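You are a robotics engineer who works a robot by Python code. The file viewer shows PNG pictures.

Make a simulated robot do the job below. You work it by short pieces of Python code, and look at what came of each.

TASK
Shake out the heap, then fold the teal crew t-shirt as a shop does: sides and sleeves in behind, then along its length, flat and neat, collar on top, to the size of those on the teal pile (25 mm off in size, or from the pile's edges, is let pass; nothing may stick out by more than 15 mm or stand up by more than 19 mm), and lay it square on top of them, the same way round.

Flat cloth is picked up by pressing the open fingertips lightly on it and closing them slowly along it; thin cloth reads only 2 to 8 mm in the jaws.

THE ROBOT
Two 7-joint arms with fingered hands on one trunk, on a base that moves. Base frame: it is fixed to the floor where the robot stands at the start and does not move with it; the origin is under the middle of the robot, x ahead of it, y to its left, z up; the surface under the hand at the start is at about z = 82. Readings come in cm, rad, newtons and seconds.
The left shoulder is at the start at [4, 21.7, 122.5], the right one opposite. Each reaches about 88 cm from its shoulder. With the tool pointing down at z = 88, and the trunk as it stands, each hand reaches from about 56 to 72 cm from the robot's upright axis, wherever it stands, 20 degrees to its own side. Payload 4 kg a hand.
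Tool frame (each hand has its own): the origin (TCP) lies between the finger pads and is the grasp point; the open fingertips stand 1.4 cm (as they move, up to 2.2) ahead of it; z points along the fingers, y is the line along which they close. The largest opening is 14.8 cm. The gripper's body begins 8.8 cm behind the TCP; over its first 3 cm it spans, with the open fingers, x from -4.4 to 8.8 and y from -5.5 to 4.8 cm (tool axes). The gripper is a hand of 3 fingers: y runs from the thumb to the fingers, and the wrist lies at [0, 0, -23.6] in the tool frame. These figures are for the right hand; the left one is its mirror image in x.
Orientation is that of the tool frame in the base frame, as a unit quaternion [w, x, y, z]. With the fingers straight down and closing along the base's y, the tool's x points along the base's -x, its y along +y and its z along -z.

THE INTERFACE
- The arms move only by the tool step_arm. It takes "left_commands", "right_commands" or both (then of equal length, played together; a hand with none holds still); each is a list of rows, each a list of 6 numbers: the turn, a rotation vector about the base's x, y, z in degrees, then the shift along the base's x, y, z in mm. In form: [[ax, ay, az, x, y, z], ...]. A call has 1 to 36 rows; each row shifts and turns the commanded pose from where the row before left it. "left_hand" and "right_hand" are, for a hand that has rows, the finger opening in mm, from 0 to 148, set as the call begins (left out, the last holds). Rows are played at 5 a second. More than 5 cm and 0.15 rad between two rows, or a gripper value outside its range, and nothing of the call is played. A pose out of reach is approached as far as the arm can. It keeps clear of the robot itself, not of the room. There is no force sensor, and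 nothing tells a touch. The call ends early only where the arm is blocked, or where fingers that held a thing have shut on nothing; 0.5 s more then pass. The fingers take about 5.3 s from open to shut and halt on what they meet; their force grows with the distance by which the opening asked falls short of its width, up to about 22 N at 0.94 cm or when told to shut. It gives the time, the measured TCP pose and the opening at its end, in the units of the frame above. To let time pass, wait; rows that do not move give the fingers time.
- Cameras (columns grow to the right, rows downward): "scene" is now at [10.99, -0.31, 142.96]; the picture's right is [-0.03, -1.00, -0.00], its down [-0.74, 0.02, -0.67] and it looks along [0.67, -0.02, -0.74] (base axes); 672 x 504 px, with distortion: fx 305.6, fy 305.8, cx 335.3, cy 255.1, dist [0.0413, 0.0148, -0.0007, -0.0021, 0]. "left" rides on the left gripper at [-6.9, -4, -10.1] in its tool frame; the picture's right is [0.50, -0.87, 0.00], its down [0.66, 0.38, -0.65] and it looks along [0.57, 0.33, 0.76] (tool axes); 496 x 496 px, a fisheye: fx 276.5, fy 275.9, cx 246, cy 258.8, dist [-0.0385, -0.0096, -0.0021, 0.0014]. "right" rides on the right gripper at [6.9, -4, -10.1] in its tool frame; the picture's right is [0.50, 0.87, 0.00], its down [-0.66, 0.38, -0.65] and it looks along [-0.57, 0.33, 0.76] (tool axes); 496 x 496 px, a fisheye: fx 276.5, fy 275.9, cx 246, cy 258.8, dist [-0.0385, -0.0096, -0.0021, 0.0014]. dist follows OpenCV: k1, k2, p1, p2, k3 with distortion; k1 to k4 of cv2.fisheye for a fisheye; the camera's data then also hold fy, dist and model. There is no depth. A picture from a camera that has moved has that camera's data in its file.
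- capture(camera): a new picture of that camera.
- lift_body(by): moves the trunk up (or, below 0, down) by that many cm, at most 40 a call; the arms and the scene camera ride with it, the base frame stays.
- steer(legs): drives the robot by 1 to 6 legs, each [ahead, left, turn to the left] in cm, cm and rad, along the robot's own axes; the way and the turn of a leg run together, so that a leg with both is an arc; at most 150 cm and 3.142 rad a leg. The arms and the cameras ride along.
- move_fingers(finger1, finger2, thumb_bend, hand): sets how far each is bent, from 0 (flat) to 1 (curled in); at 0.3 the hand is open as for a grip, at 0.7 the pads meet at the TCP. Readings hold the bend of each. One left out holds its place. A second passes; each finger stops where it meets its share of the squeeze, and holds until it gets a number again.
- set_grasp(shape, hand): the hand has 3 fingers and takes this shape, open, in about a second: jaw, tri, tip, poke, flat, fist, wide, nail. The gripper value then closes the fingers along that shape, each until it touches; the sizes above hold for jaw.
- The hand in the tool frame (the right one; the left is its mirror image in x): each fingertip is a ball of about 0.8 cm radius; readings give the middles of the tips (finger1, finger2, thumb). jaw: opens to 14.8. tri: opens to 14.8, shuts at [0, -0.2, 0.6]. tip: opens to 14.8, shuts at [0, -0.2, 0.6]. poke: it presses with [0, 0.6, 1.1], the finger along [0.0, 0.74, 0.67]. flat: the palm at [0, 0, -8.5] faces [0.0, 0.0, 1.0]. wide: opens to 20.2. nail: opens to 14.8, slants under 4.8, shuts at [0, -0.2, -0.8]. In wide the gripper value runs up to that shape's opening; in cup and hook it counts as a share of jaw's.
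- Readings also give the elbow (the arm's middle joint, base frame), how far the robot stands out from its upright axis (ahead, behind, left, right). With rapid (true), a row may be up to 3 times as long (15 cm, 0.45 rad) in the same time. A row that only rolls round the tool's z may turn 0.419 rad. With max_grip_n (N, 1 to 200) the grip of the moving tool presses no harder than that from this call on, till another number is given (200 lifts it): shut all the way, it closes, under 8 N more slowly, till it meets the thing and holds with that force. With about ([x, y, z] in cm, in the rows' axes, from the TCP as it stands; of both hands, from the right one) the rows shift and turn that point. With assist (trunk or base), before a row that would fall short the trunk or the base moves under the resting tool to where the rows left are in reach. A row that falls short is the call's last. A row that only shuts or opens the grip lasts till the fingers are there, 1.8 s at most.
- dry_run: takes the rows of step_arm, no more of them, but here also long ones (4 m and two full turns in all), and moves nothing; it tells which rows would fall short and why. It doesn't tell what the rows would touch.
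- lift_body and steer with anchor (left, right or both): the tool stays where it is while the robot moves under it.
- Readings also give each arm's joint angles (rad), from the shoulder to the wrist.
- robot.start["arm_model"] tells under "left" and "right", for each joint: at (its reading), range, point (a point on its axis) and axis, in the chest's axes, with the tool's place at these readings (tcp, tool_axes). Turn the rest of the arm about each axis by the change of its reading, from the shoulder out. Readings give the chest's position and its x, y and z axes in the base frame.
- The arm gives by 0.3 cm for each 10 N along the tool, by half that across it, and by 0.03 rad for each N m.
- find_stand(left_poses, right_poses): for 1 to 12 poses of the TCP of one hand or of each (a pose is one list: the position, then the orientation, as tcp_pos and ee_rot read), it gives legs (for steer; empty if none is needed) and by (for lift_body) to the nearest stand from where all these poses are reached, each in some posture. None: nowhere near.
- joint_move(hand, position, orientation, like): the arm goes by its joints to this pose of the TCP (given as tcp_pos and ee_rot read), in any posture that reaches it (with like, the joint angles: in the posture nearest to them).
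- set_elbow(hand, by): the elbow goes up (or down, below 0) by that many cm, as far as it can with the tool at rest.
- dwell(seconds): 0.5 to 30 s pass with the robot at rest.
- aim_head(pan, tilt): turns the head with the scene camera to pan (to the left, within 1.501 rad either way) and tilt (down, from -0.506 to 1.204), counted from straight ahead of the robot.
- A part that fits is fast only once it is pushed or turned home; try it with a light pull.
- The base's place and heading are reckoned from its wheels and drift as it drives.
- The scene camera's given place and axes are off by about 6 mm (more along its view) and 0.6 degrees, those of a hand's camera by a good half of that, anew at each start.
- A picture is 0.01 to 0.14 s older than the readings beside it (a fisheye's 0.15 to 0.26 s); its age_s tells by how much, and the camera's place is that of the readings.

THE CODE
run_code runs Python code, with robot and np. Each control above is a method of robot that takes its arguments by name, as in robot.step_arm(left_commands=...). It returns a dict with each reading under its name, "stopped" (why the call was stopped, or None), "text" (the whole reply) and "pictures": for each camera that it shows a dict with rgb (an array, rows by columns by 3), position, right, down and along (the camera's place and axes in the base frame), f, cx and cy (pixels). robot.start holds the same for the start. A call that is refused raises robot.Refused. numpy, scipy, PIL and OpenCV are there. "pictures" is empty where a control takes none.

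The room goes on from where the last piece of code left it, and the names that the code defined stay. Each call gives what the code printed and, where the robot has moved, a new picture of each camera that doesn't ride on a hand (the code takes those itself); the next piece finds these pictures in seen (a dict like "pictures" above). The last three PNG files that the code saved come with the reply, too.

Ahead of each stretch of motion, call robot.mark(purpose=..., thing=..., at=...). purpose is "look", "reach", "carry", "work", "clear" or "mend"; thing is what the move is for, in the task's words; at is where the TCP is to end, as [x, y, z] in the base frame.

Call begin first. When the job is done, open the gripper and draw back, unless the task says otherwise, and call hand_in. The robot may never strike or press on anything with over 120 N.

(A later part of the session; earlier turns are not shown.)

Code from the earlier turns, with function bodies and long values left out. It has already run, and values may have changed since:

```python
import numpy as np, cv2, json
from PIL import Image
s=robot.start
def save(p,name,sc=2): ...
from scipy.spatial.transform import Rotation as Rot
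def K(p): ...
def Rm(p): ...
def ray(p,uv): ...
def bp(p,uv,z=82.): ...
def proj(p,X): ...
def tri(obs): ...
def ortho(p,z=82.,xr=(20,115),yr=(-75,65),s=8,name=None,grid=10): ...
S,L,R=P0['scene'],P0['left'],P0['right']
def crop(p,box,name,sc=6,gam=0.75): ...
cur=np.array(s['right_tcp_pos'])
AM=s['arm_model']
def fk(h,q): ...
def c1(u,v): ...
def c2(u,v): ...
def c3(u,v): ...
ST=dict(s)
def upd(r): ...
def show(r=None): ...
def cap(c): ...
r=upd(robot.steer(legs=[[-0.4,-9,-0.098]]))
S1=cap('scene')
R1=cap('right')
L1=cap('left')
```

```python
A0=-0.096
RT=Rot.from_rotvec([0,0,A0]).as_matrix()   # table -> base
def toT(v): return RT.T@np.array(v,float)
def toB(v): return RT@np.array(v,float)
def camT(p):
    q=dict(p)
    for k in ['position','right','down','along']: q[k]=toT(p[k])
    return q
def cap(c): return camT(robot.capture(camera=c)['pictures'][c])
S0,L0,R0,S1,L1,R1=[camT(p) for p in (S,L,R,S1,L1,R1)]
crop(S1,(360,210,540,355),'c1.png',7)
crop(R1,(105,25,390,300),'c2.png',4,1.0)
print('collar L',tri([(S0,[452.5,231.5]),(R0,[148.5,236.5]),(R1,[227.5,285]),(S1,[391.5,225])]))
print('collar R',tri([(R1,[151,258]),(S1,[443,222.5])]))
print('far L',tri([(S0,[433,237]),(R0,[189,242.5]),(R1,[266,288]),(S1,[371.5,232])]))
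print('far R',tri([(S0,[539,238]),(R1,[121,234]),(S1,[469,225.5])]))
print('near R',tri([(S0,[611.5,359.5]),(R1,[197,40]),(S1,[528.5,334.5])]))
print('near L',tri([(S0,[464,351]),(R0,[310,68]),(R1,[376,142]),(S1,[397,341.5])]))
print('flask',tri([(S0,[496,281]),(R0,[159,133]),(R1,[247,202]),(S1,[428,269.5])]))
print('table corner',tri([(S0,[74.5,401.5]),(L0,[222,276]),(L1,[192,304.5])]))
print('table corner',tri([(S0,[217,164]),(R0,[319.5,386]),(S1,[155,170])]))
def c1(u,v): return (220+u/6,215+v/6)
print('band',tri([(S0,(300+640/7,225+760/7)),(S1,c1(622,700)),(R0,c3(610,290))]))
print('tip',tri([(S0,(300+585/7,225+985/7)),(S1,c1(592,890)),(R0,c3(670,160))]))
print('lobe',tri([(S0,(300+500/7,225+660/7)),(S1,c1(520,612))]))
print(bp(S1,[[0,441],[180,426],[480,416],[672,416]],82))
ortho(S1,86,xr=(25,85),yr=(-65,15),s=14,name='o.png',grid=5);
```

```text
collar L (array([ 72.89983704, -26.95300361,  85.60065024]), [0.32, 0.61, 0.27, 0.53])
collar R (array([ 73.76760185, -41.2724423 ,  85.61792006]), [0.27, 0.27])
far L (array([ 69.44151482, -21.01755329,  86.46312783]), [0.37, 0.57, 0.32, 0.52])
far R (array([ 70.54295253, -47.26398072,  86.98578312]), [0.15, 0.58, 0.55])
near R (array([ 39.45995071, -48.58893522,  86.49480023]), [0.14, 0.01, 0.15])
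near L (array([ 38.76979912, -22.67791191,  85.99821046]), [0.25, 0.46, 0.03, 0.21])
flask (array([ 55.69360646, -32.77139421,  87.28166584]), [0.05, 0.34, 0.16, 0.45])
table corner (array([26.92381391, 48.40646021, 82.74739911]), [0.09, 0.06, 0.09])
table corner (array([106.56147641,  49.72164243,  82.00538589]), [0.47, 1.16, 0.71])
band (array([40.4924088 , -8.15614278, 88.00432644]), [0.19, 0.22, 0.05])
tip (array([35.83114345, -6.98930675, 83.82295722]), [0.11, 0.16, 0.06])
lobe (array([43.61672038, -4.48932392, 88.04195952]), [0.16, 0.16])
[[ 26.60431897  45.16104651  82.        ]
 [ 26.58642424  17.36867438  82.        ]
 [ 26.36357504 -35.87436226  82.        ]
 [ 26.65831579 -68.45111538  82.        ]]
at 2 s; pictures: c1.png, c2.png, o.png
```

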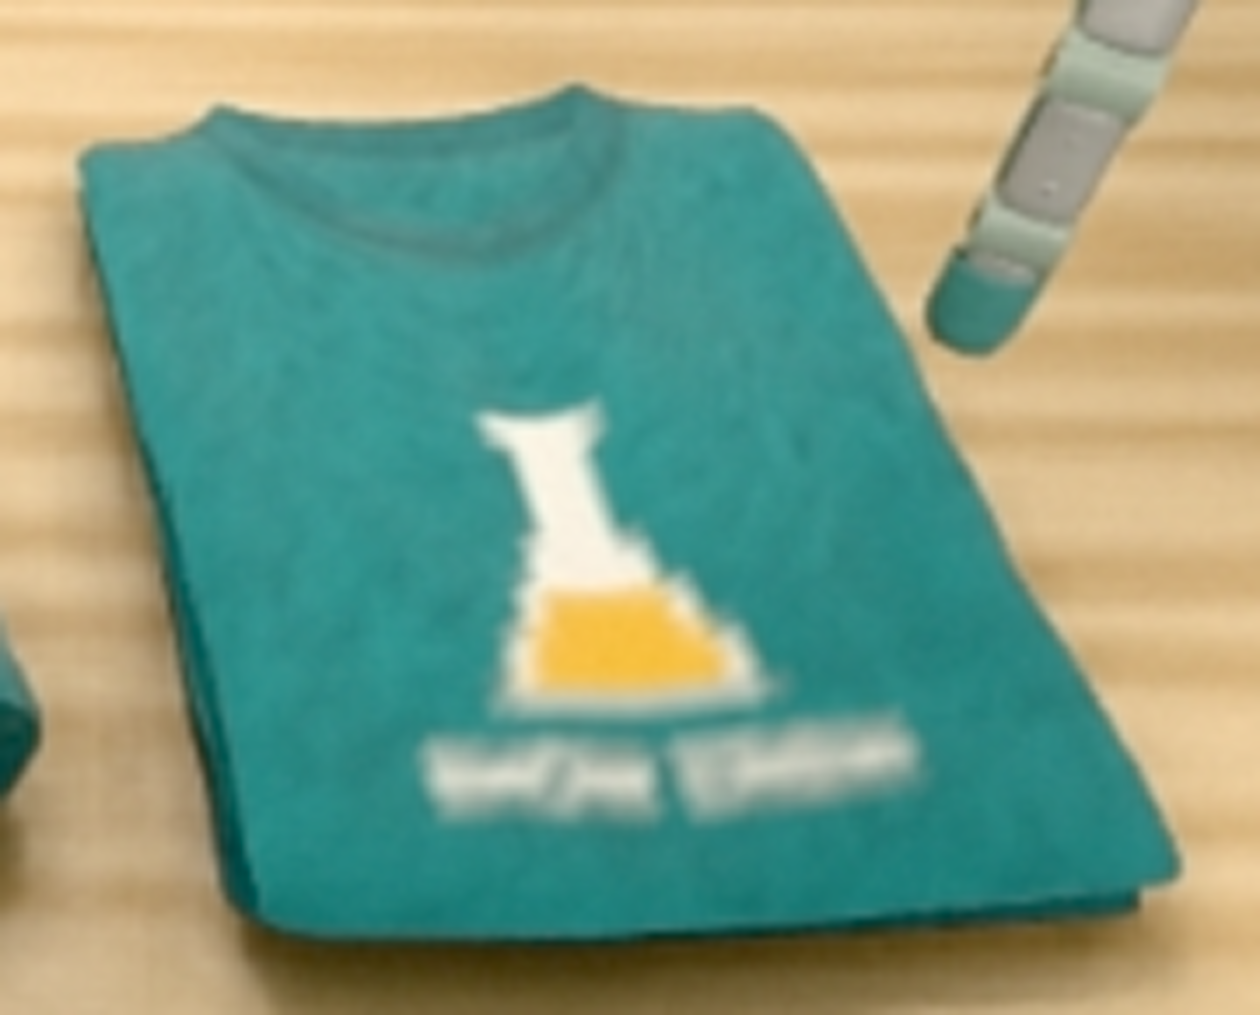

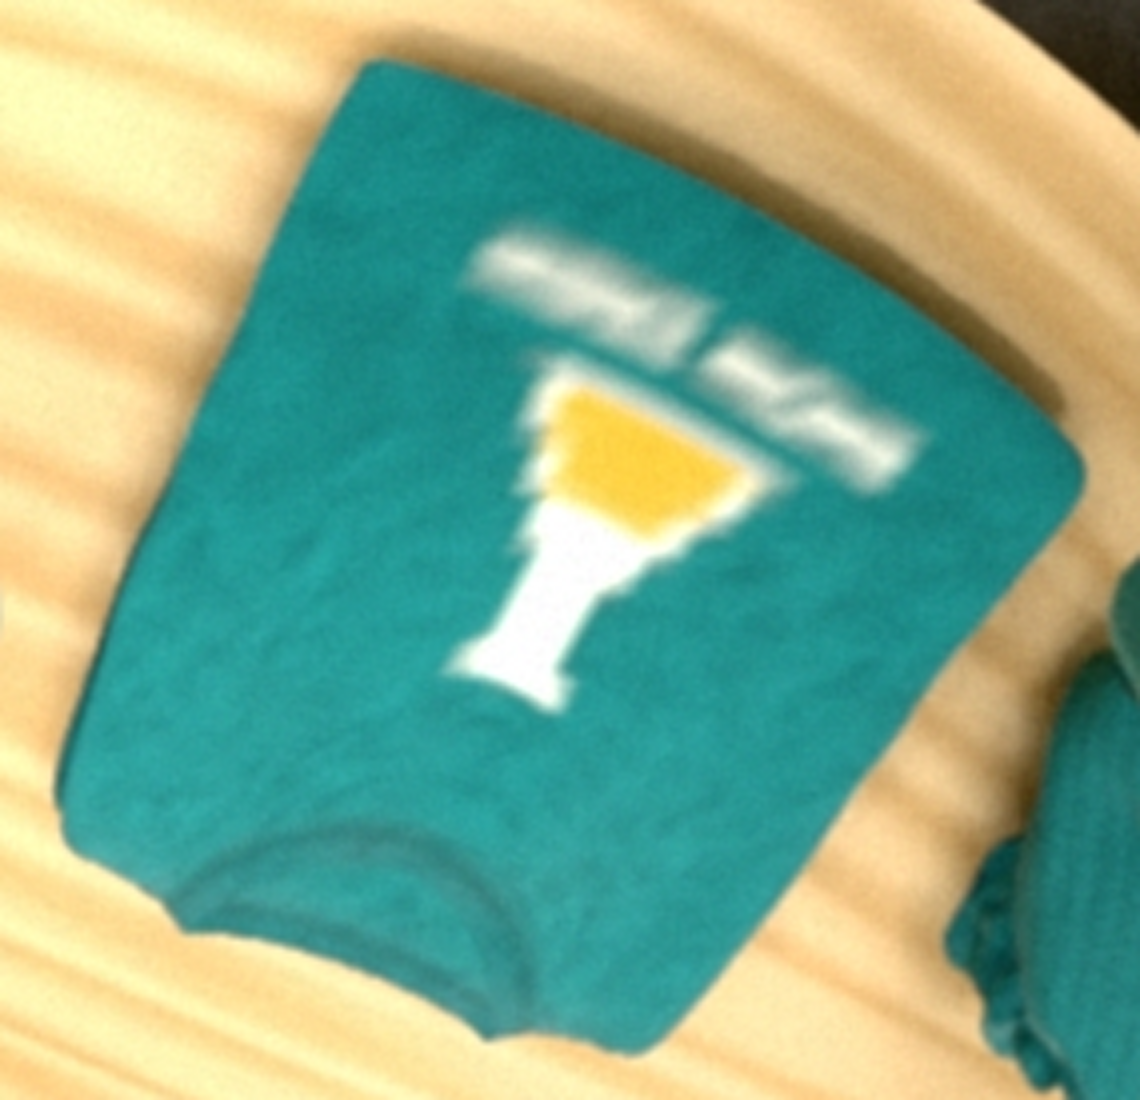

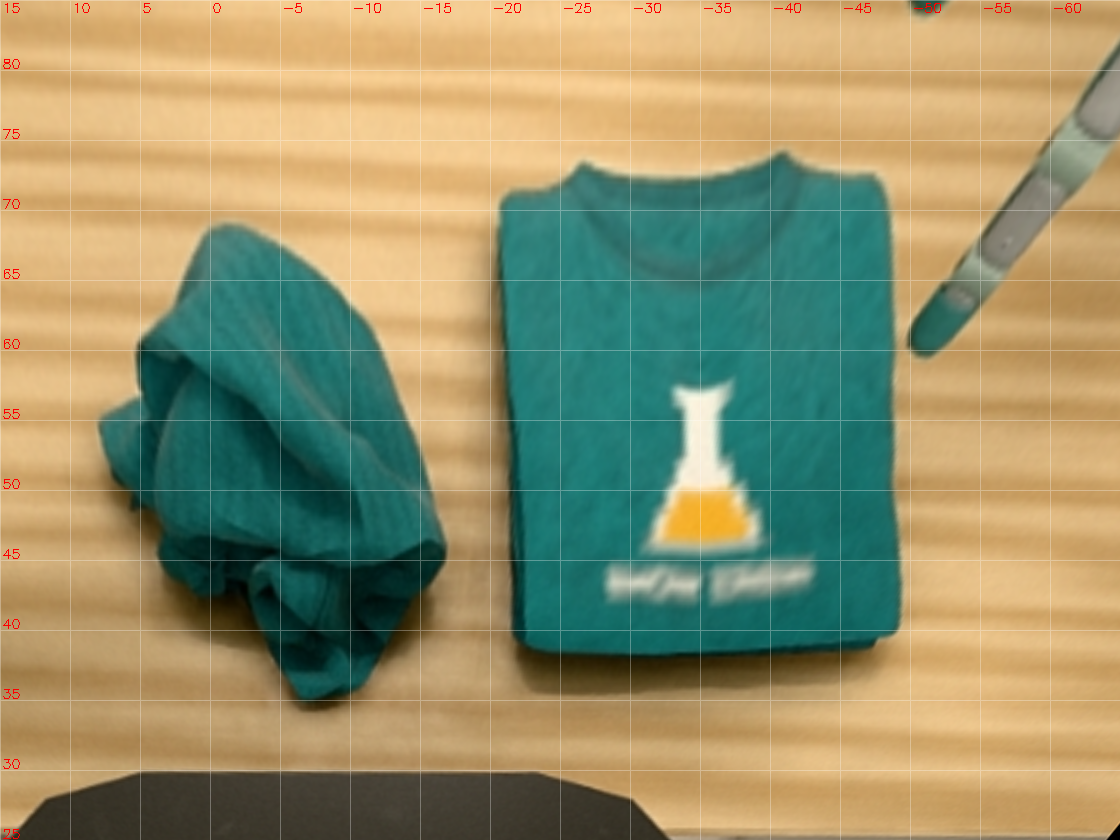

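```python
from scipy.spatial.transform import Slerp
from scipy.interpolate import PchipInterpolator
DOWN=np.diag([-1.,1,-1])
def rz(a): return Rot.from_rotvec([0,0,np.radians(a)]).as_matrix()
def ori(yaw=0,tilt=0,tdir=0):
    # fingers down, rolled by yaw; then the fingers lean by tilt toward direction tdir (deg, table frame)
    ax=np.array([np.sin(np.radians(tdir)),-np.cos(np.radians(tdir)),0])
    return Rot.from_rotvec(ax*np.radians(tilt)).as_matrix()@rz(yaw)@DOWN
def meas(h):
    q=ST[h+'_ee_rot']; return toT(ST[h+'_tcp_pos']), RT.T@Rot.from_quat([q[1],q[2],q[3],q[0]]).as_matrix()
CMD={}
def sync(hs=('left','right')):
    for h in hs: CMD[h]=meas(h)
sync()
def plan(wps,v=4.0,w=0.13,ease=True,n=None,start=None):
    # wps: {hand:[(pos,R or None),...]} equal counts; returns dense poses per hand
    P={};Q={}
    for h,l in wps.items():
        p0,R0_=(start or CMD)[h]; ps=[p0]; rs=[R0_]
        for p,Rr in l:
            ps.append(ps[-1] if p is None else np.array(p,float)); rs.append(rs[-1] if Rr is None else Rr)
        P[h]=np.array(ps); Q[h]=Rot.from_matrix(np.array(rs))
    m=len(next(iter(P.values())))
    seg=np.zeros(m-1)
    for h in P:
        seg=np.maximum(seg,np.linalg.norm(np.diff(P[h],axis=0),axis=1)/v)
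        seg=np.maximum(seg,(Q[h][1:]*Q[h][:-1].inv()).magnitude()/w)
    seg=np.maximum(seg,1e-3); t=np.r_[0,np.cumsum(seg)]
    N=n or int(np.ceil(t[-1]))+(2 if ease else 0)
    while True:
        wt=np.ones(N)
        if ease and N>=4: wt[0]=wt[-1]=.35; wt[1]=wt[-2]=.75
        tt=np.minimum(np.cumsum(wt)/wt.sum()*t[-1],t[-1])
        out={h:list(zip(PchipInterpolator(t,P[h])(tt),Slerp(t,Q[h])(tt).as_matrix())) for h in P}
        ok=True
        for h in out:
            rr=np.array(rows(out[h],(start or CMD)[h]))
            if np.linalg.norm(rr[:,3:],axis=1).max()>49.5 or np.linalg.norm(rr[:,:3],axis=1).max()>8.5: ok=False
        if ok: return out
        N+=1
def rows(poses,st):
    p0,R0_=st; o=[]
    for p,Rr in poses:
        o.append([float(x) for x in np.r_[np.degrees(toB(Rot.from_matrix(Rr@R0_.T).as_rotvec())),toB(p-p0)*10]]); p0,R0_=p,Rr
    return o
def dry(out):
    n=len(next(iter(out.values()))); st=max(1,int(np.ceil(n/36)))
    kw={h+'_commands':rows(l[st-1::st]+([l[-1]] if n%st else []),CMD[h])[:36] for h,l in out.items()}
    r=robot.dry_run(**kw); t=r['text'].split('\n'); return [x for x in t if 'fingertips' not in x]
def brief():
    for h in ['left','right']:
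        p,Rr=meas(h)
        print(h,'tcp',p.round(2),'err',(p-CMD[h][0]).round(2),'z-axis',Rr[:,2].round(2),'w',ST[h+'_grip_width'],'elbow',toT(ST[h+'_elbow']).round(0),'q',ST[h+'_joint angles'])
    b=ST['robot x, y, heading']; print('base',toT([b[0],b[1],0])[:2].round(1),round(b[2]-A0,3),'chest z',ST['chest position'][2],'t',ST['time_s'],'stopped',ST['stopped'])
def play(out,lh=None,rh=None,**kw):
    n=len(next(iter(out.values()))); i=0
    while i<n:
        a={h+'_commands':rows(l[i:i+36],CMD[h]) for h,l in out.items()}
        if lh is not None: a['left_hand']=lh
        if rh is not None: a['right_hand']=rh
        r=upd(robot.step_arm(**a,**kw))
        for h,l in out.items(): CMD[h]=l[min(i+36,n)-1]
        if r['stopped'] or 'short' in r['text']:
            print('!!',r['text']); sync(out.keys()); break
        i+=36
    return r
def mv(left=None,right=None,lh=None,rh=None,v=4.0,w=0.13,n=None,ease=True,**kw):
    wps={h:l for h,l in (('left',left),('right',right)) if l}
    out=plan(wps,v,w,ease,n); d=dry(out)
    if not any('every row is in reach' in x for x in d): raise RuntimeError(d)
    return play(out,lh,rh,**kw)
def chk(left=None,right=None,**k):
    return dry(plan({h:l for h,l in (('left',left),('right',right)) if l}))
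def grip(lh=None,rh=None,n=1,**kw):
    out={h:[CMD[h]]*n for h,x in (('left',lh),('right',rh)) if x is not None}
    return play(out,lh,rh,**kw)
def mark(p,thing,at): robot.mark(purpose=p,thing=thing,at=[round(float(x),1) for x in toB(at)])
brief()
out=plan({'right':[((41,-12,103),ori(0)),((40.3,-7.8,96),ori(0))]})
print(robot.dry_run(right_commands=rows(out['right'],CMD['right']))['text'], toB([40.3,-7.8,96]))
mark('reach','teal t-shirt heap',(40.3,-7.8,86))
mv(right=[((41,-12,103),ori(0)),((40.3,-7.8,97),ori(0))],rh=60); brief()
print(ST['right_fingertips'])
R2=cap('right'); save(R2,'r.png')
```

```text
left tcp [ 57.76  15.5  114.84] err [0. 0. 0.] z-axis [-0. -0. -1.] w 14.8 elbow [ 35.  30. 132.] q [1.88, 0.595, -1.593, 1.271, -2.169, 2.238, -1.676]
right tcp [ 46.98 -38.05 109.58] err [0. 0. 0.] z-axis [ 0.  0. -1.] w 14.8 elbow [ 28. -58. 127.] q [1.763, 0.927, -1.484, 1.84, -2.176, 2.206, 1.724]
base [-0.1 -9.1] 0.001 chest z 122.44 t 2.0 stopped None
every row is in reach
right fingertips at the last pose, as now bent (base frame): [[32.5, -6.9, 95.5], [46.7, -8.3, 95.5], [38.4, -19.9, 95.5]] [ 39.3667898  -11.62694546  96.        ]
left tcp [ 57.78  15.52 114.84] err [0.02 0.02 0.  ] z-axis [-0. -0. -1.] w 14.8 elbow [ 35.  30. 132.] q [1.881, 0.595, -1.593, 1.271, -2.169, 2.238, -1.676]
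right tcp [40.2  -7.92 97.11] err [-0.1  -0.12  0.11] z-axis [-0.  0. -1.] w 6.05 elbow [ 40. -36. 118.] q [1.424, 0.218, -1.45, 1.927, -2.398, 2.103, 2.546]
base [-0.1 -9.1] 0.001 chest z 122.44 t 5.4 stopped None
[[3.34, 1.92, 0.57], [-3.3, 1.96, 0.57], [-0.03, -3.77, 0.62]]
at 5 s; pictures: scene, r.png
```

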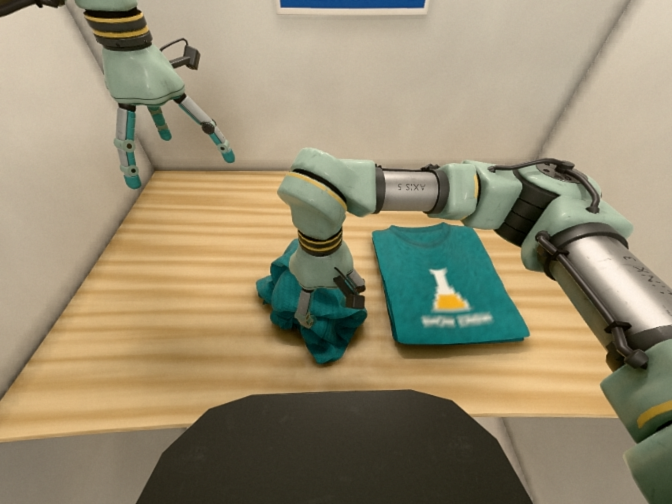

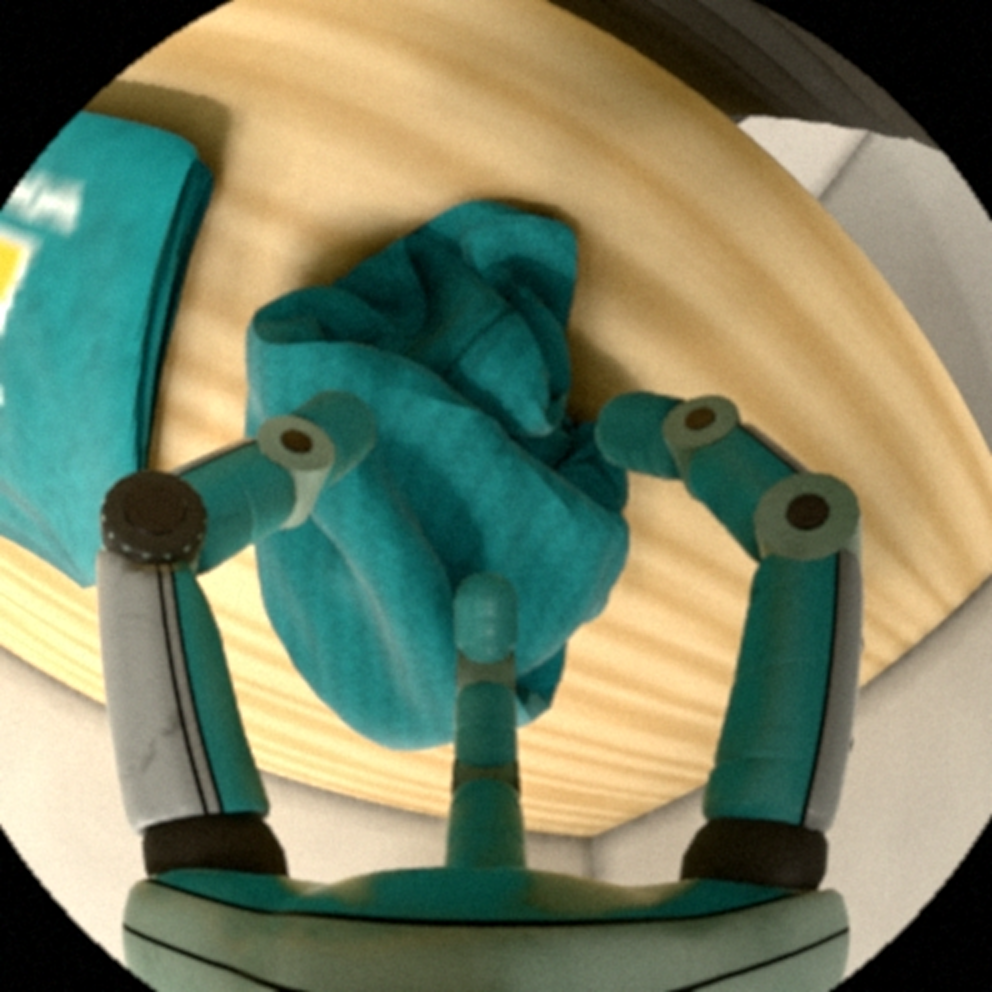

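```python
crop(R2,(115,85,325,260),'c1.png',5,0.7)
print(proj(R2,[[40.3,-7.8,86],[40.3,-7.8,88],[43.6,-5.9,88],[37,-5.9,85],[40.3,-11.6,86]]))
print(tri([(R2,[250,156]),(S1,c1(600,745))]),tri([(R2,[271,215]),(S1,c1(520,612))]),tri([(R2,[286,112]),(S1,c1(592,890))]))
```

```text
[[245.26329107 163.04543486]
 [245.24292907 172.33425135]
 [245.36536341 215.10650302]
 [285.42359505 138.69382827]
 [203.37348087 142.38454341]]
(array([39.98756725, -7.38158716, 85.31452859]), [0.33, 0.33]) (array([41.84155564, -4.8536707 , 90.46755771]), [0.46, 0.46]) (array([35.03628882, -7.07449801, 85.59742011]), [0.19, 0.19])
at 5 s; pictures: c1.png
```

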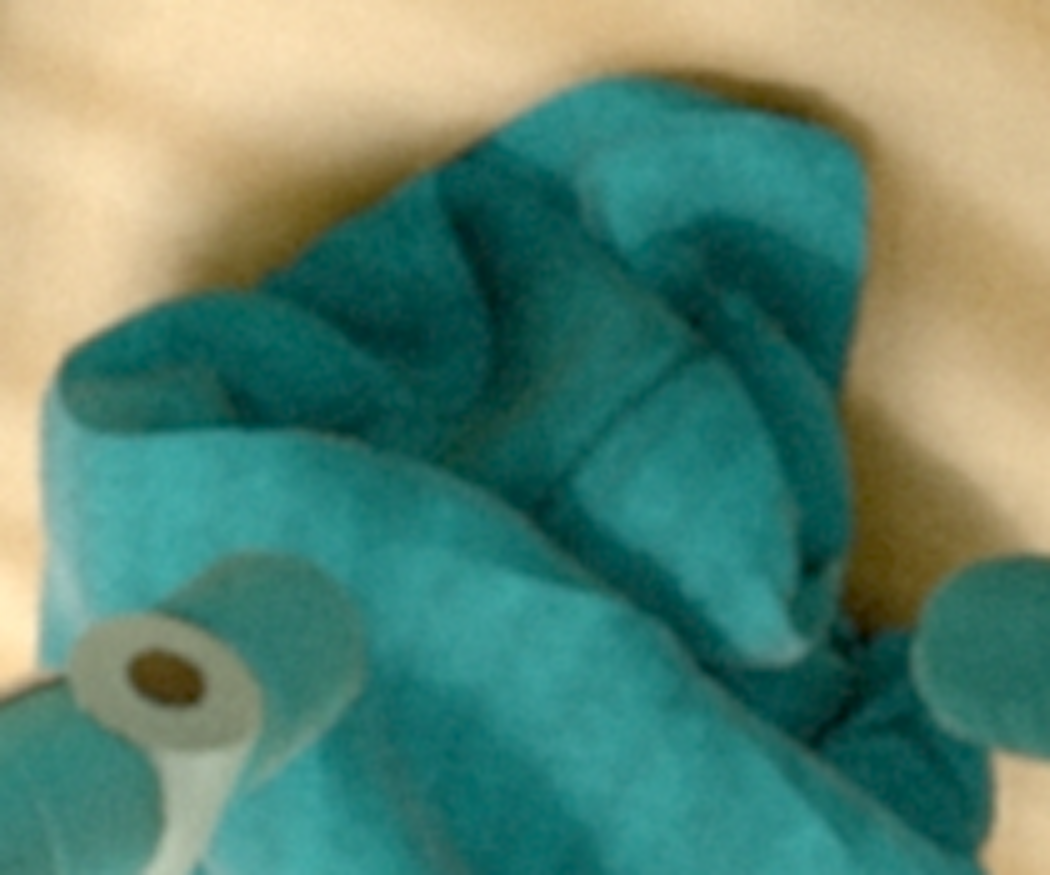

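```python
mv(right=[((39.3,-7.6,92),None),((39.3,-7.6,85),None)],v=3)
grip(rh=0,n=1); brief()
if ST['right_grip_width']>1.5: grip(rh=0,n=1)
print(ST['right_grip_width'],ST['right_fingertips'],ST['right_bend'])
R3=cap('right'); save(R3,'r.png')
print(chk(right=[((42,-5,105),ori(0,10)),((52,0,128),ori(0,50)),((60,2,148),ori(0,85))]))
```

```text
left tcp [ 57.78  15.52 114.84] err [0.02 0.02 0.  ] z-axis [-0. -0. -1.] w 14.8 elbow [ 35.  30. 132.] q [1.88, 0.595, -1.593, 1.271, -2.169, 2.238, -1.676]
right tcp [39.17 -7.74 85.09] err [-0.13 -0.14  0.09] z-axis [ 0.  0. -1.] w 0.0 elbow [ 38. -36. 110.] q [1.204, 0.218, -1.58, 1.868, -2.574, 1.937, 2.588]
base [-0.1 -9.1] 0.001 chest z 122.44 t 11.2 stopped None
0.0 [[0.73, 0.4, 0.67], [-1.12, 0.59, 0.61], [-0.09, -0.76, 0.66]] [0.69, 0.67, 0.7]
['every row is in reach']
at 11 s; pictures: scene, r.png
```

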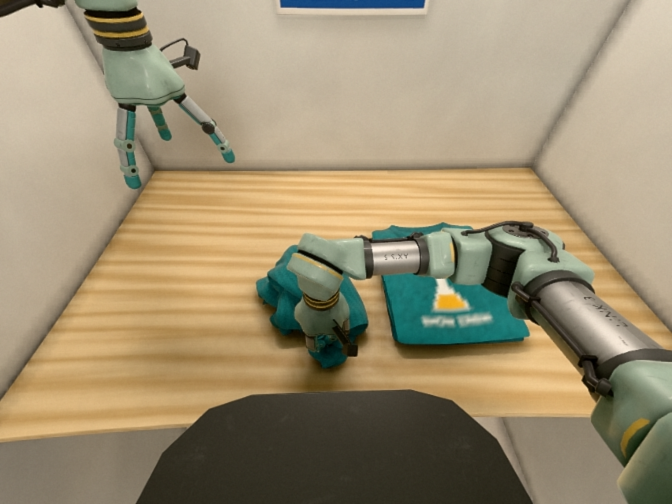

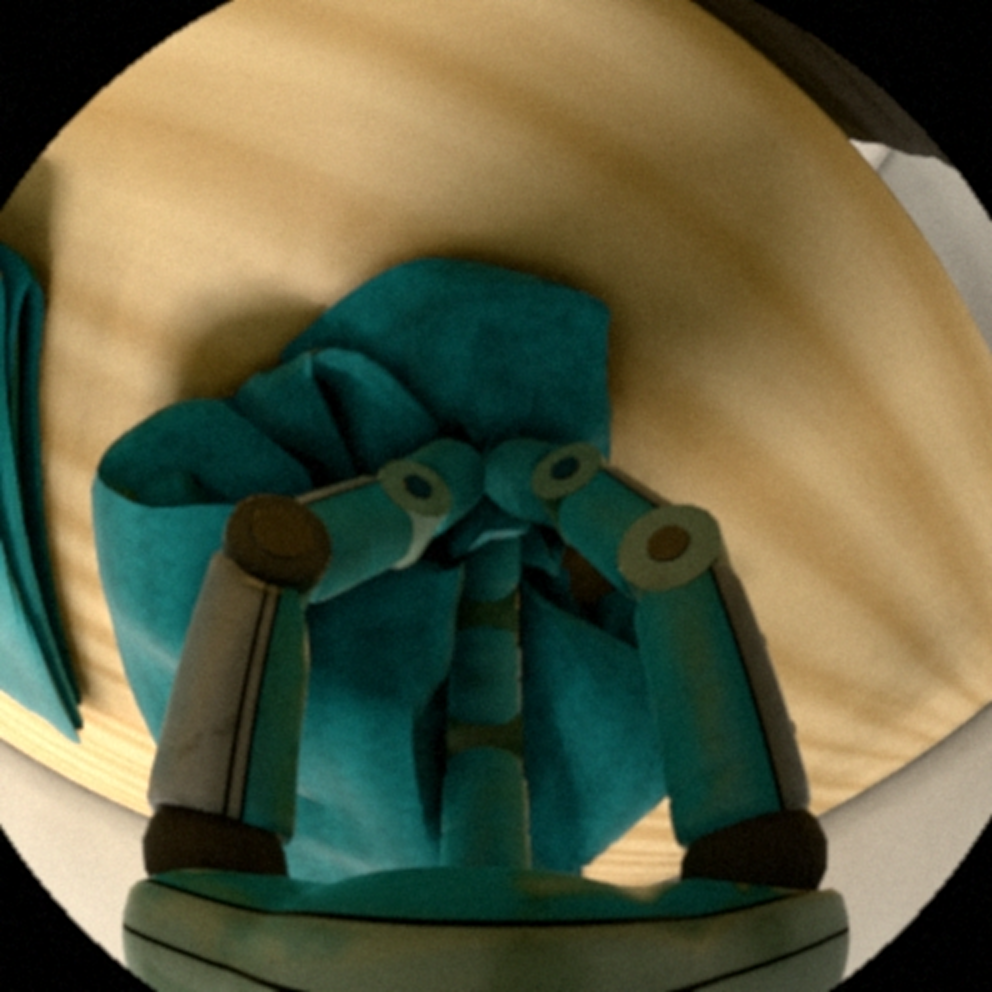

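```python
mark('carry','teal t-shirt',(60,-2,159))
mv(right=[((42,-5,105),ori(0,8)),((51,-3,128),ori(0,45)),((60,-2,148),ori(0,80))],
   left=[((55,20,113),None),((53,24,109),None),((52,25,105),None)])
brief()
r=upd(robot.lift_body(by=10.5)); sync()
r=upd(robot.aim_head(pan=0.1,tilt=0.55)); brief()
S2=cap('scene'); save(S2,'s.png'); L2=cap('left'); save(L2,'l.png')
```

```text
left tcp [ 51.9   24.91 105.13] err [-0.1  -0.09  0.13] z-axis [-0. -0. -1.] w 14.8 elbow [ 28.  40. 126.] q [1.71, 0.929, -1.574, 1.613, -2.18, 2.061, -1.576]
right tcp [ 59.94  -2.1  148.07] err [-0.06 -0.1   0.07] z-axis [ 0.98 -0.   -0.17] w 0.0 elbow [ 30. -29. 149.] q [2.374, 0.038, -1.644, 1.461, -2.684, 1.717, 2.534]
base [-0.1 -9.1] 0.001 chest z 122.46 t 16.3 stopped None
left tcp [ 51.85  24.92 115.66] err [-0.05 -0.03  0.09] z-axis [-0. -0. -1.] w 14.8 elbow [ 28.  40. 136.] q [1.702, 0.932, -1.56, 1.618, -2.19, 2.072, -1.58]
right tcp [ 59.98  -2.1  158.58] err [-0.09 -0.02  0.12] z-axis [ 0.98 -0.   -0.17] w 0.0 elbow [ 30. -29. 159.] q [2.374, 0.04, -1.644, 1.463, -2.684, 1.717, 2.534]
base [-0.1 -9.1] 0.001 chest z 133.0 t 20.0 stopped None
at 22 s; pictures: scene, s.png, l.png
```

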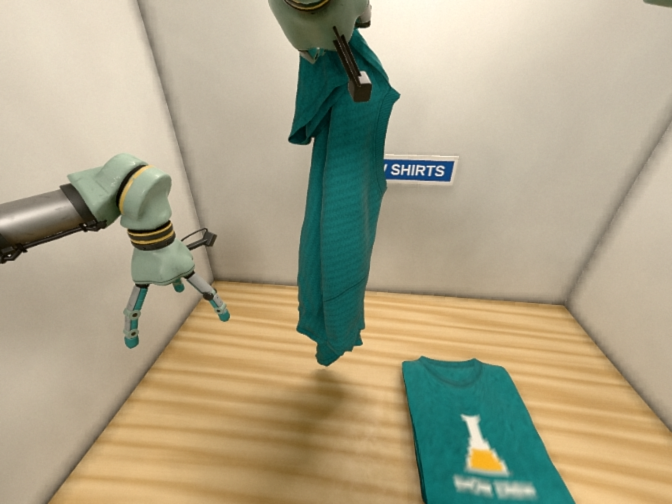

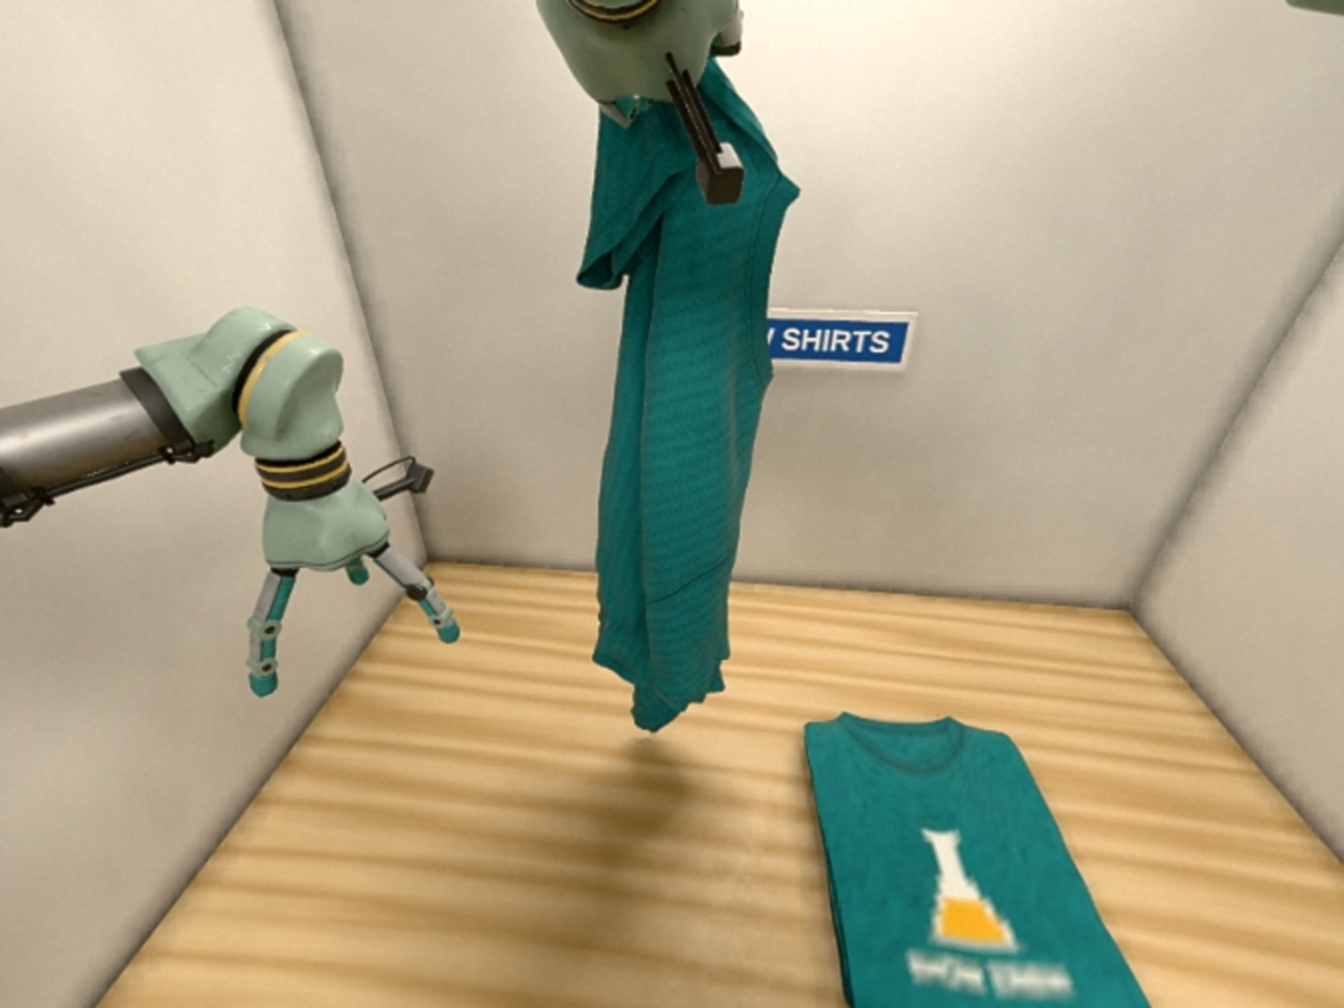

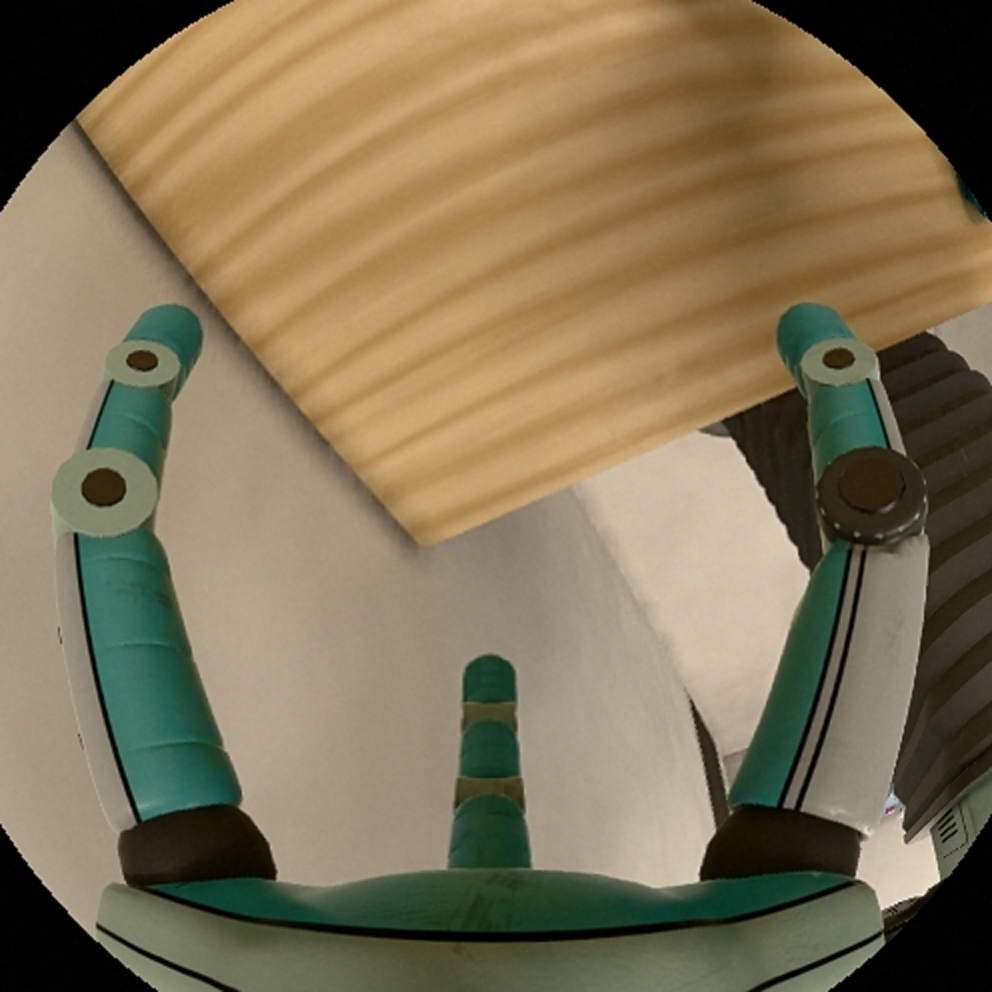

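```python
S2=cap('scene'); R4=cap('right')
crop(S2,(270,0,420,200),'c1.png',6,0.6)
crop(S2,(270,180,420,380),'c2.png',6,0.6)
crop(R4,(0,0,496,496),'r.png',2.4,0.7)
print(S2['position'],R4['position'],R4['along'],R4['right'],R4['down'])
```

```text
[ 12.21209969  -7.88574798 156.03      ] [ 48.81493141  -5.94835028 153.6       ] [0.84572277 0.32415731 0.424     ] [-0.0839315   0.86533937 -0.4942    ] [-0.52697554  0.38234853  0.759     ]
at 22 s; pictures: c1.png, c2.png, r.png
```

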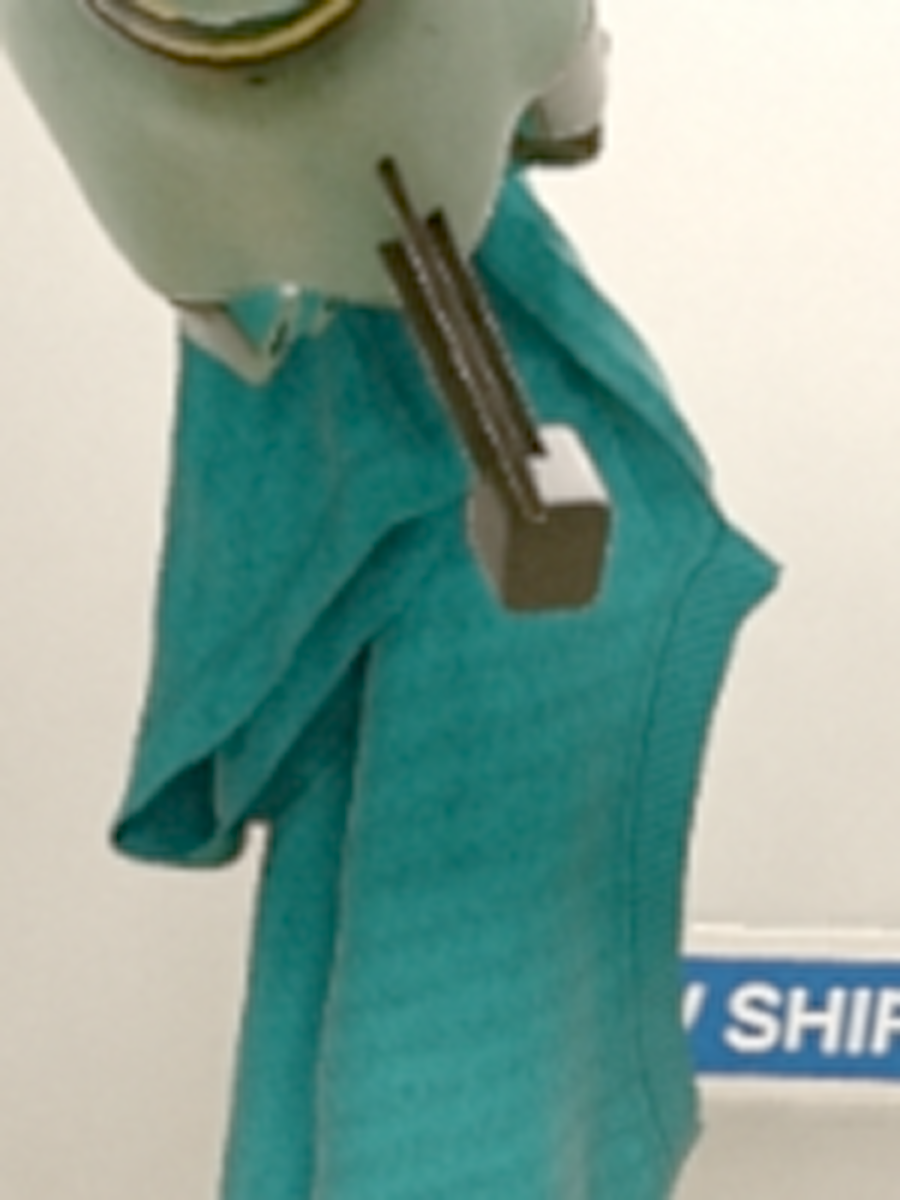

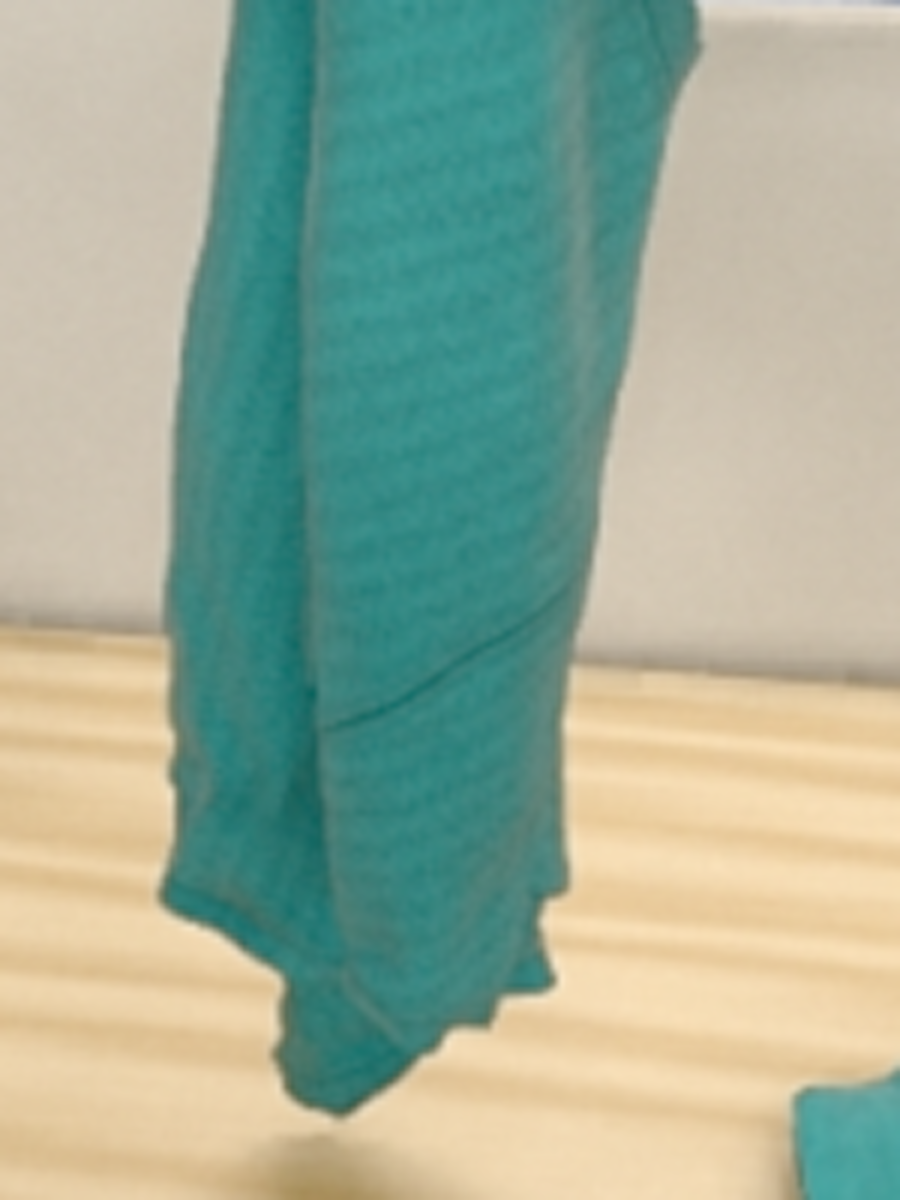

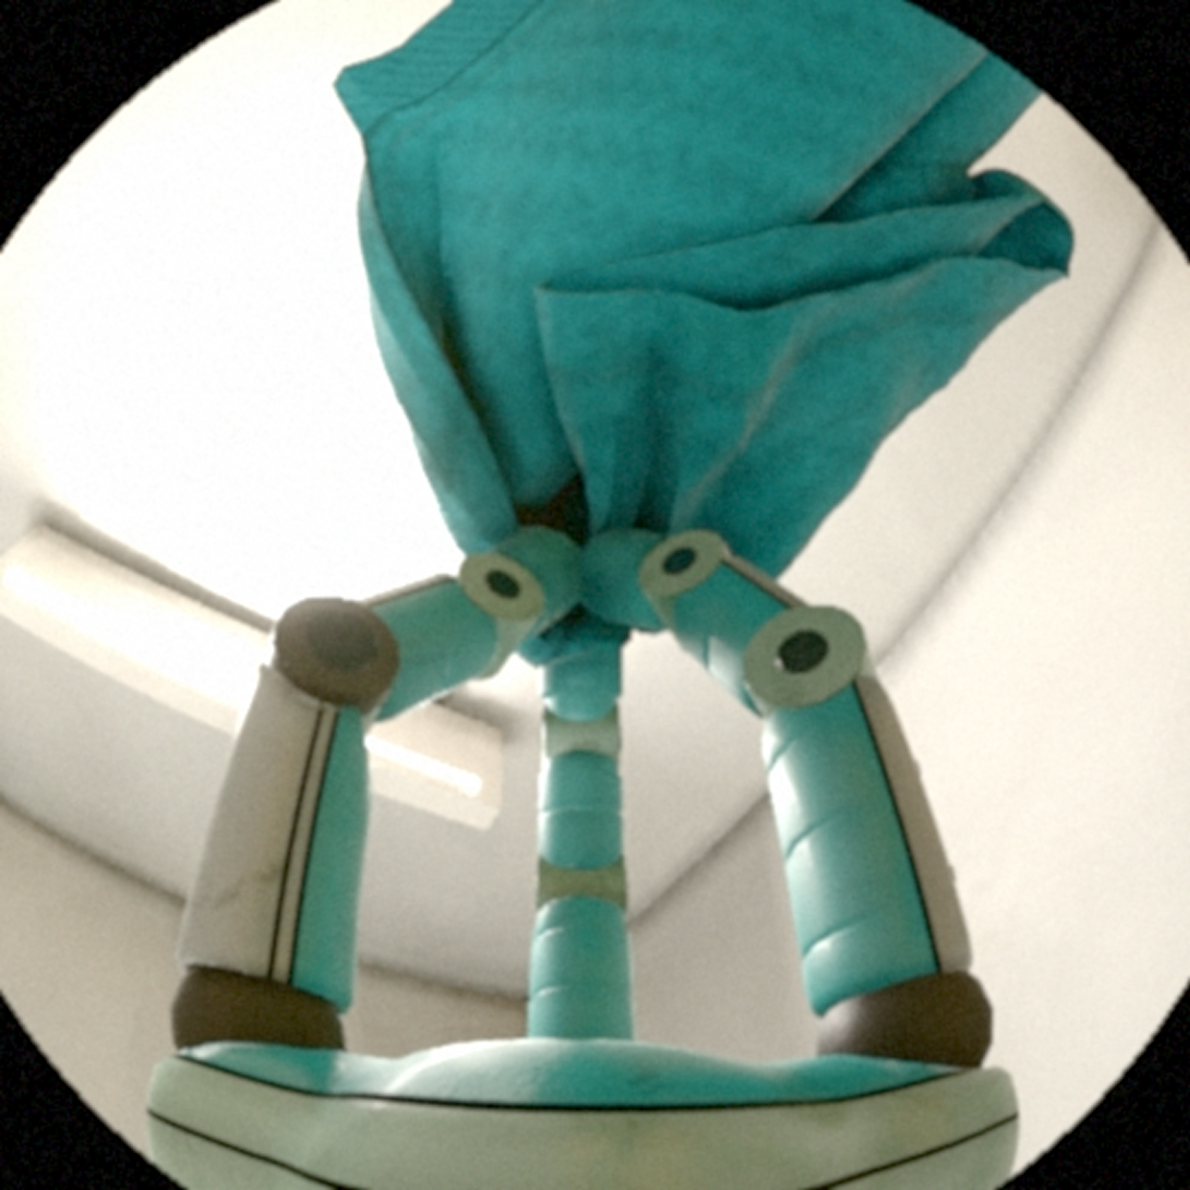

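```python
def bpu(p,uv,u):
    d=ray(p,uv); o=np.array(p['position']); t=(u-o[0])/d[:,0]; return o+d*t[:,None]
a=lambda u,v:(270+u/6,v/6); b=lambda u,v:(270+u/6,180+v/6); c=lambda u,v:(u/2.4,v/2.4)
print('neck1',tri([(S2,a(780,570)),(R4,c(337,80))]))
print('neck1 base',tri([(S2,a(722,520)),(R4,c(365,138))]))
print('cuff low',tri([(S2,a(112,840)),(R4,c(1068,272))]))
for u in (56,60,64):
    print(u); print(bpu(S2,[a(780,570),a(700,1130),b(578,590),b(325,728),b(410,1040),b(340,1115),b(165,895),b(552,985)],u).round(1))
```

```text
neck1 (array([ 63.39909754, -12.17634425, 151.73417614]), [0.34, 0.34])
neck1 base (array([ 63.61665667, -10.75005602, 152.80976727]), [0.28, 0.28])
cuff low (array([ 61.34429756,   4.28114224, 145.97958294]), [0.0, 0.0])
56
[[ 56.  -11.6 152.6]
 [ 56.  -11.1 140.7]
 [ 56.   -9.  124.3]
 [ 56.   -1.5 118.4]
 [ 56.   -4.2 104.5]
 [ 56.   -1.7 100.2]
 [ 56.    4.1 110.7]
 [ 56.   -9.  107.8]]
60
[[ 60.  -12.  152.3]
 [ 60.  -11.4 139.3]
 [ 60.   -9.1 121.4]
 [ 60.   -0.9 115. ]
 [ 60.   -3.9  99.8]
 [ 60.   -1.1  95.2]
 [ 60.    5.2 106.5]
 [ 60.   -9.1 103.4]]
64
[[ 64.  -12.3 152. ]
 [ 64.  -11.7 137.9]
 [ 64.   -9.2 118.5]
 [ 64.   -0.3 111.5]
 [ 64.   -3.6  95.1]
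 [ 64.   -0.6  90.1]
 [ 64.    6.3 102.4]
 [ 64.   -9.3  99. ]]
at 22 s; pictures: none, as the robot has not moved
```

```python
def chestT():
    return toT(ST['chest position']), RT.T@np.array(ST['chest axes']).T
def fkj(h,q):
    m=AM[h]; Rr=np.eye(3); t=np.zeros(3); pts=[]; ax=[]
    for i in range(7):
        a=np.array(m['axis'][i]); a=a/np.linalg.norm(a); p=np.array(m['point'][i])
        pts.append(Rr@p+t); ax.append(Rr@a)
        Ri=Rot.from_rotvec(a*(q[i]-m['at'][i])).as_matrix(); t=Rr@(p-Ri@p)+t; Rr=Rr@Ri
    P=Rr@np.array(m['tcp'])+t; pts=np.array(pts); ax=np.array(ax)
    return P,Rr@np.array(m['tool_axes']).T,pts,np.r_[np.cross(ax,P-pts).T/30,ax.T]
def sim(h,poses,q=None,ch=None):
    q=np.array(ST[h+'_joint angles'] if q is None else q,float); c,C=ch or chestT(); o=[]
    for p,Rr in poses:
        pl=C.T@(p-c); Rl=C.T@Rr
        for it in range(4):
            P,Rt,pts,J=fkj(h,q); e=np.r_[(pl-P)/30,Rot.from_matrix(Rl@Rt.T).as_rotvec()]
            q=q+J.T@np.linalg.solve(J@J.T+1e-4*np.eye(6),e)
        P,Rt,pts,J=fkj(h,q); o.append((q.copy(),C@pts[3]+c,np.linalg.norm(P-pl)))
    return o
def pred(out):
    for h,l in out.items():
        o=sim(h,l); E=np.array([x[1] for x in o]); Q=np.array([x[0] for x in o])
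        print(h,'rows',len(l),'elbow end',E[-1].round(0),'max v',E[:,1].max().round(0),'min z',E[:,2].min().round(0),'q end',Q[-1].round(2),'qmin',Q.min(0).round(1),'qmax',Q.max(0).round(1))
# check on the lift just made
st={'right':(np.array([39.3,-7.6,85]),ori(0)),'left':(np.array([57.8,15.5,114.8]),ori(0))}
o=plan({'right':[((42,-5,105),ori(0,8)),((51,-3,128),ori(0,45)),((60,-2,148),ori(0,80))],'left':[((55,20,113),None),((53,24,109),None),((52,25,105),None)]},start=st)
c,C=chestT(); c=c-[0,0,10.55]
print(sim('right',o['right'],[1.204, 0.218, -1.58, 1.868, -2.574, 1.937, 2.588],(c,C))[-1])
print(sim('left',o['left'],[1.88, 0.595, -1.593, 1.271, -2.169, 2.238, -1.676],(c,C))[-1])
W={'right':[((59,-5,157),ori(30,55,5)),((58,-7,156),ori(100,45,15)),((58,-8,155),ori(160,45,20)),((58,-8,155),ori(210,45,20))],
   'left':[((52,22,115),ori(30,15,-60)),((51,19,115),ori(65,40,-60)),((49,16,115),ori(95,65,-60)),((47,14,115),ori(120,85,-60))]}
out=plan(W); pred(out); print(dry(out))
```

```text
(array([ 2.23865943,  0.03687342, -1.47240363,  1.44792191, -2.89191397,
        1.86255028,  2.36697332]), array([ 32.62847186, -28.82525043, 145.47881003]), np.float64(2.3595343618341946e-12))
(array([ 1.69058059,  0.91563849, -1.55969329,  1.58660964, -2.19522653,
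        2.06594226, -1.59202694]), array([ 28.61127482,  39.94303132, 125.40677253]), np.float64(1.0296742478167742e-13))
right rows 31 elbow end [ 28. -35. 160.] max v -29.0 min z 159.0 q end [ 2.43  0.2  -1.71  1.19 -1.74  1.54 -1.5 ] qmin [ 2.4  0.  -1.7  1.1 -2.6  1.5 -1.5] qmax [ 2.4  0.2 -1.6  1.4 -1.7  1.7  2.5]
left rows 31 elbow end [ 10.  46. 118.] max v 47.0 min z 118.0 q end [ 0.2   1.17 -0.4   1.98 -0.76  0.61 -0.01] qmin [ 0.2  0.9 -1.5  1.6 -2.2  0.6 -1.5] qmax [ 1.7  1.3 -0.4  2.  -0.8  2.1  0.1]
['every row is in reach']
at 22 s; pictures: scene
```

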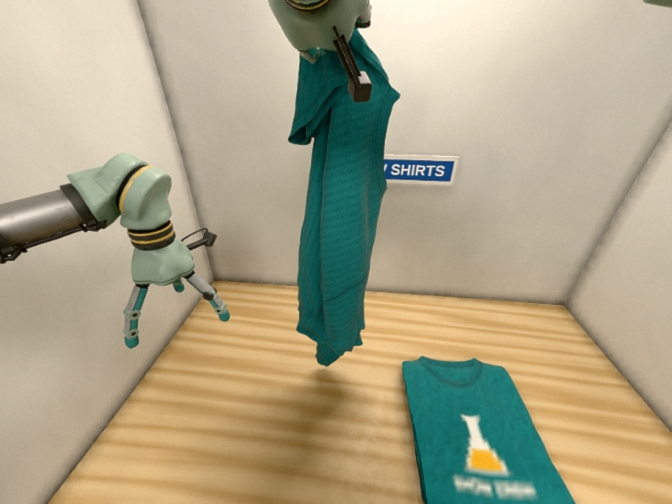

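```python
W={'right':[((61,-5,158),ori(30,60,5)),((62,-8,157),ori(90,50,10)),((62,-10,156),ori(145,50,15)),((62,-10,156),ori(195,50,15))],
   'left':[((56,20,115),ori(25,15,-70)),((58,17,115),ori(55,38,-70)),((58,15,115),ori(85,60,-70)),((57,13,115),ori(110,80,-70))]}
out=plan(W); pred(out); print(dry(out))
```

```text
right rows 29 elbow end [ 29. -35. 160.] max v -29.0 min z 159.0 q end [ 2.42  0.2  -1.76  1.13 -1.79  1.46 -1.27] qmin [ 2.4  0.  -1.8  1.  -2.7  1.5 -1.3] qmax [ 2.4  0.2 -1.6  1.4 -1.8  1.7  2.5]
left rows 29 elbow end [ 22.  39. 115.] max v 41.0 min z 115.0 q end [ 0.66  0.85 -0.49  1.48 -1.28  1.23  0.03] qmin [ 0.7  0.8 -1.5  1.4 -2.2  1.2 -1.6] qmax [ 1.7  0.9 -0.5  1.6 -1.3  2.1  0. ]
['every row is in reach']
at 22 s; pictures: scene
```

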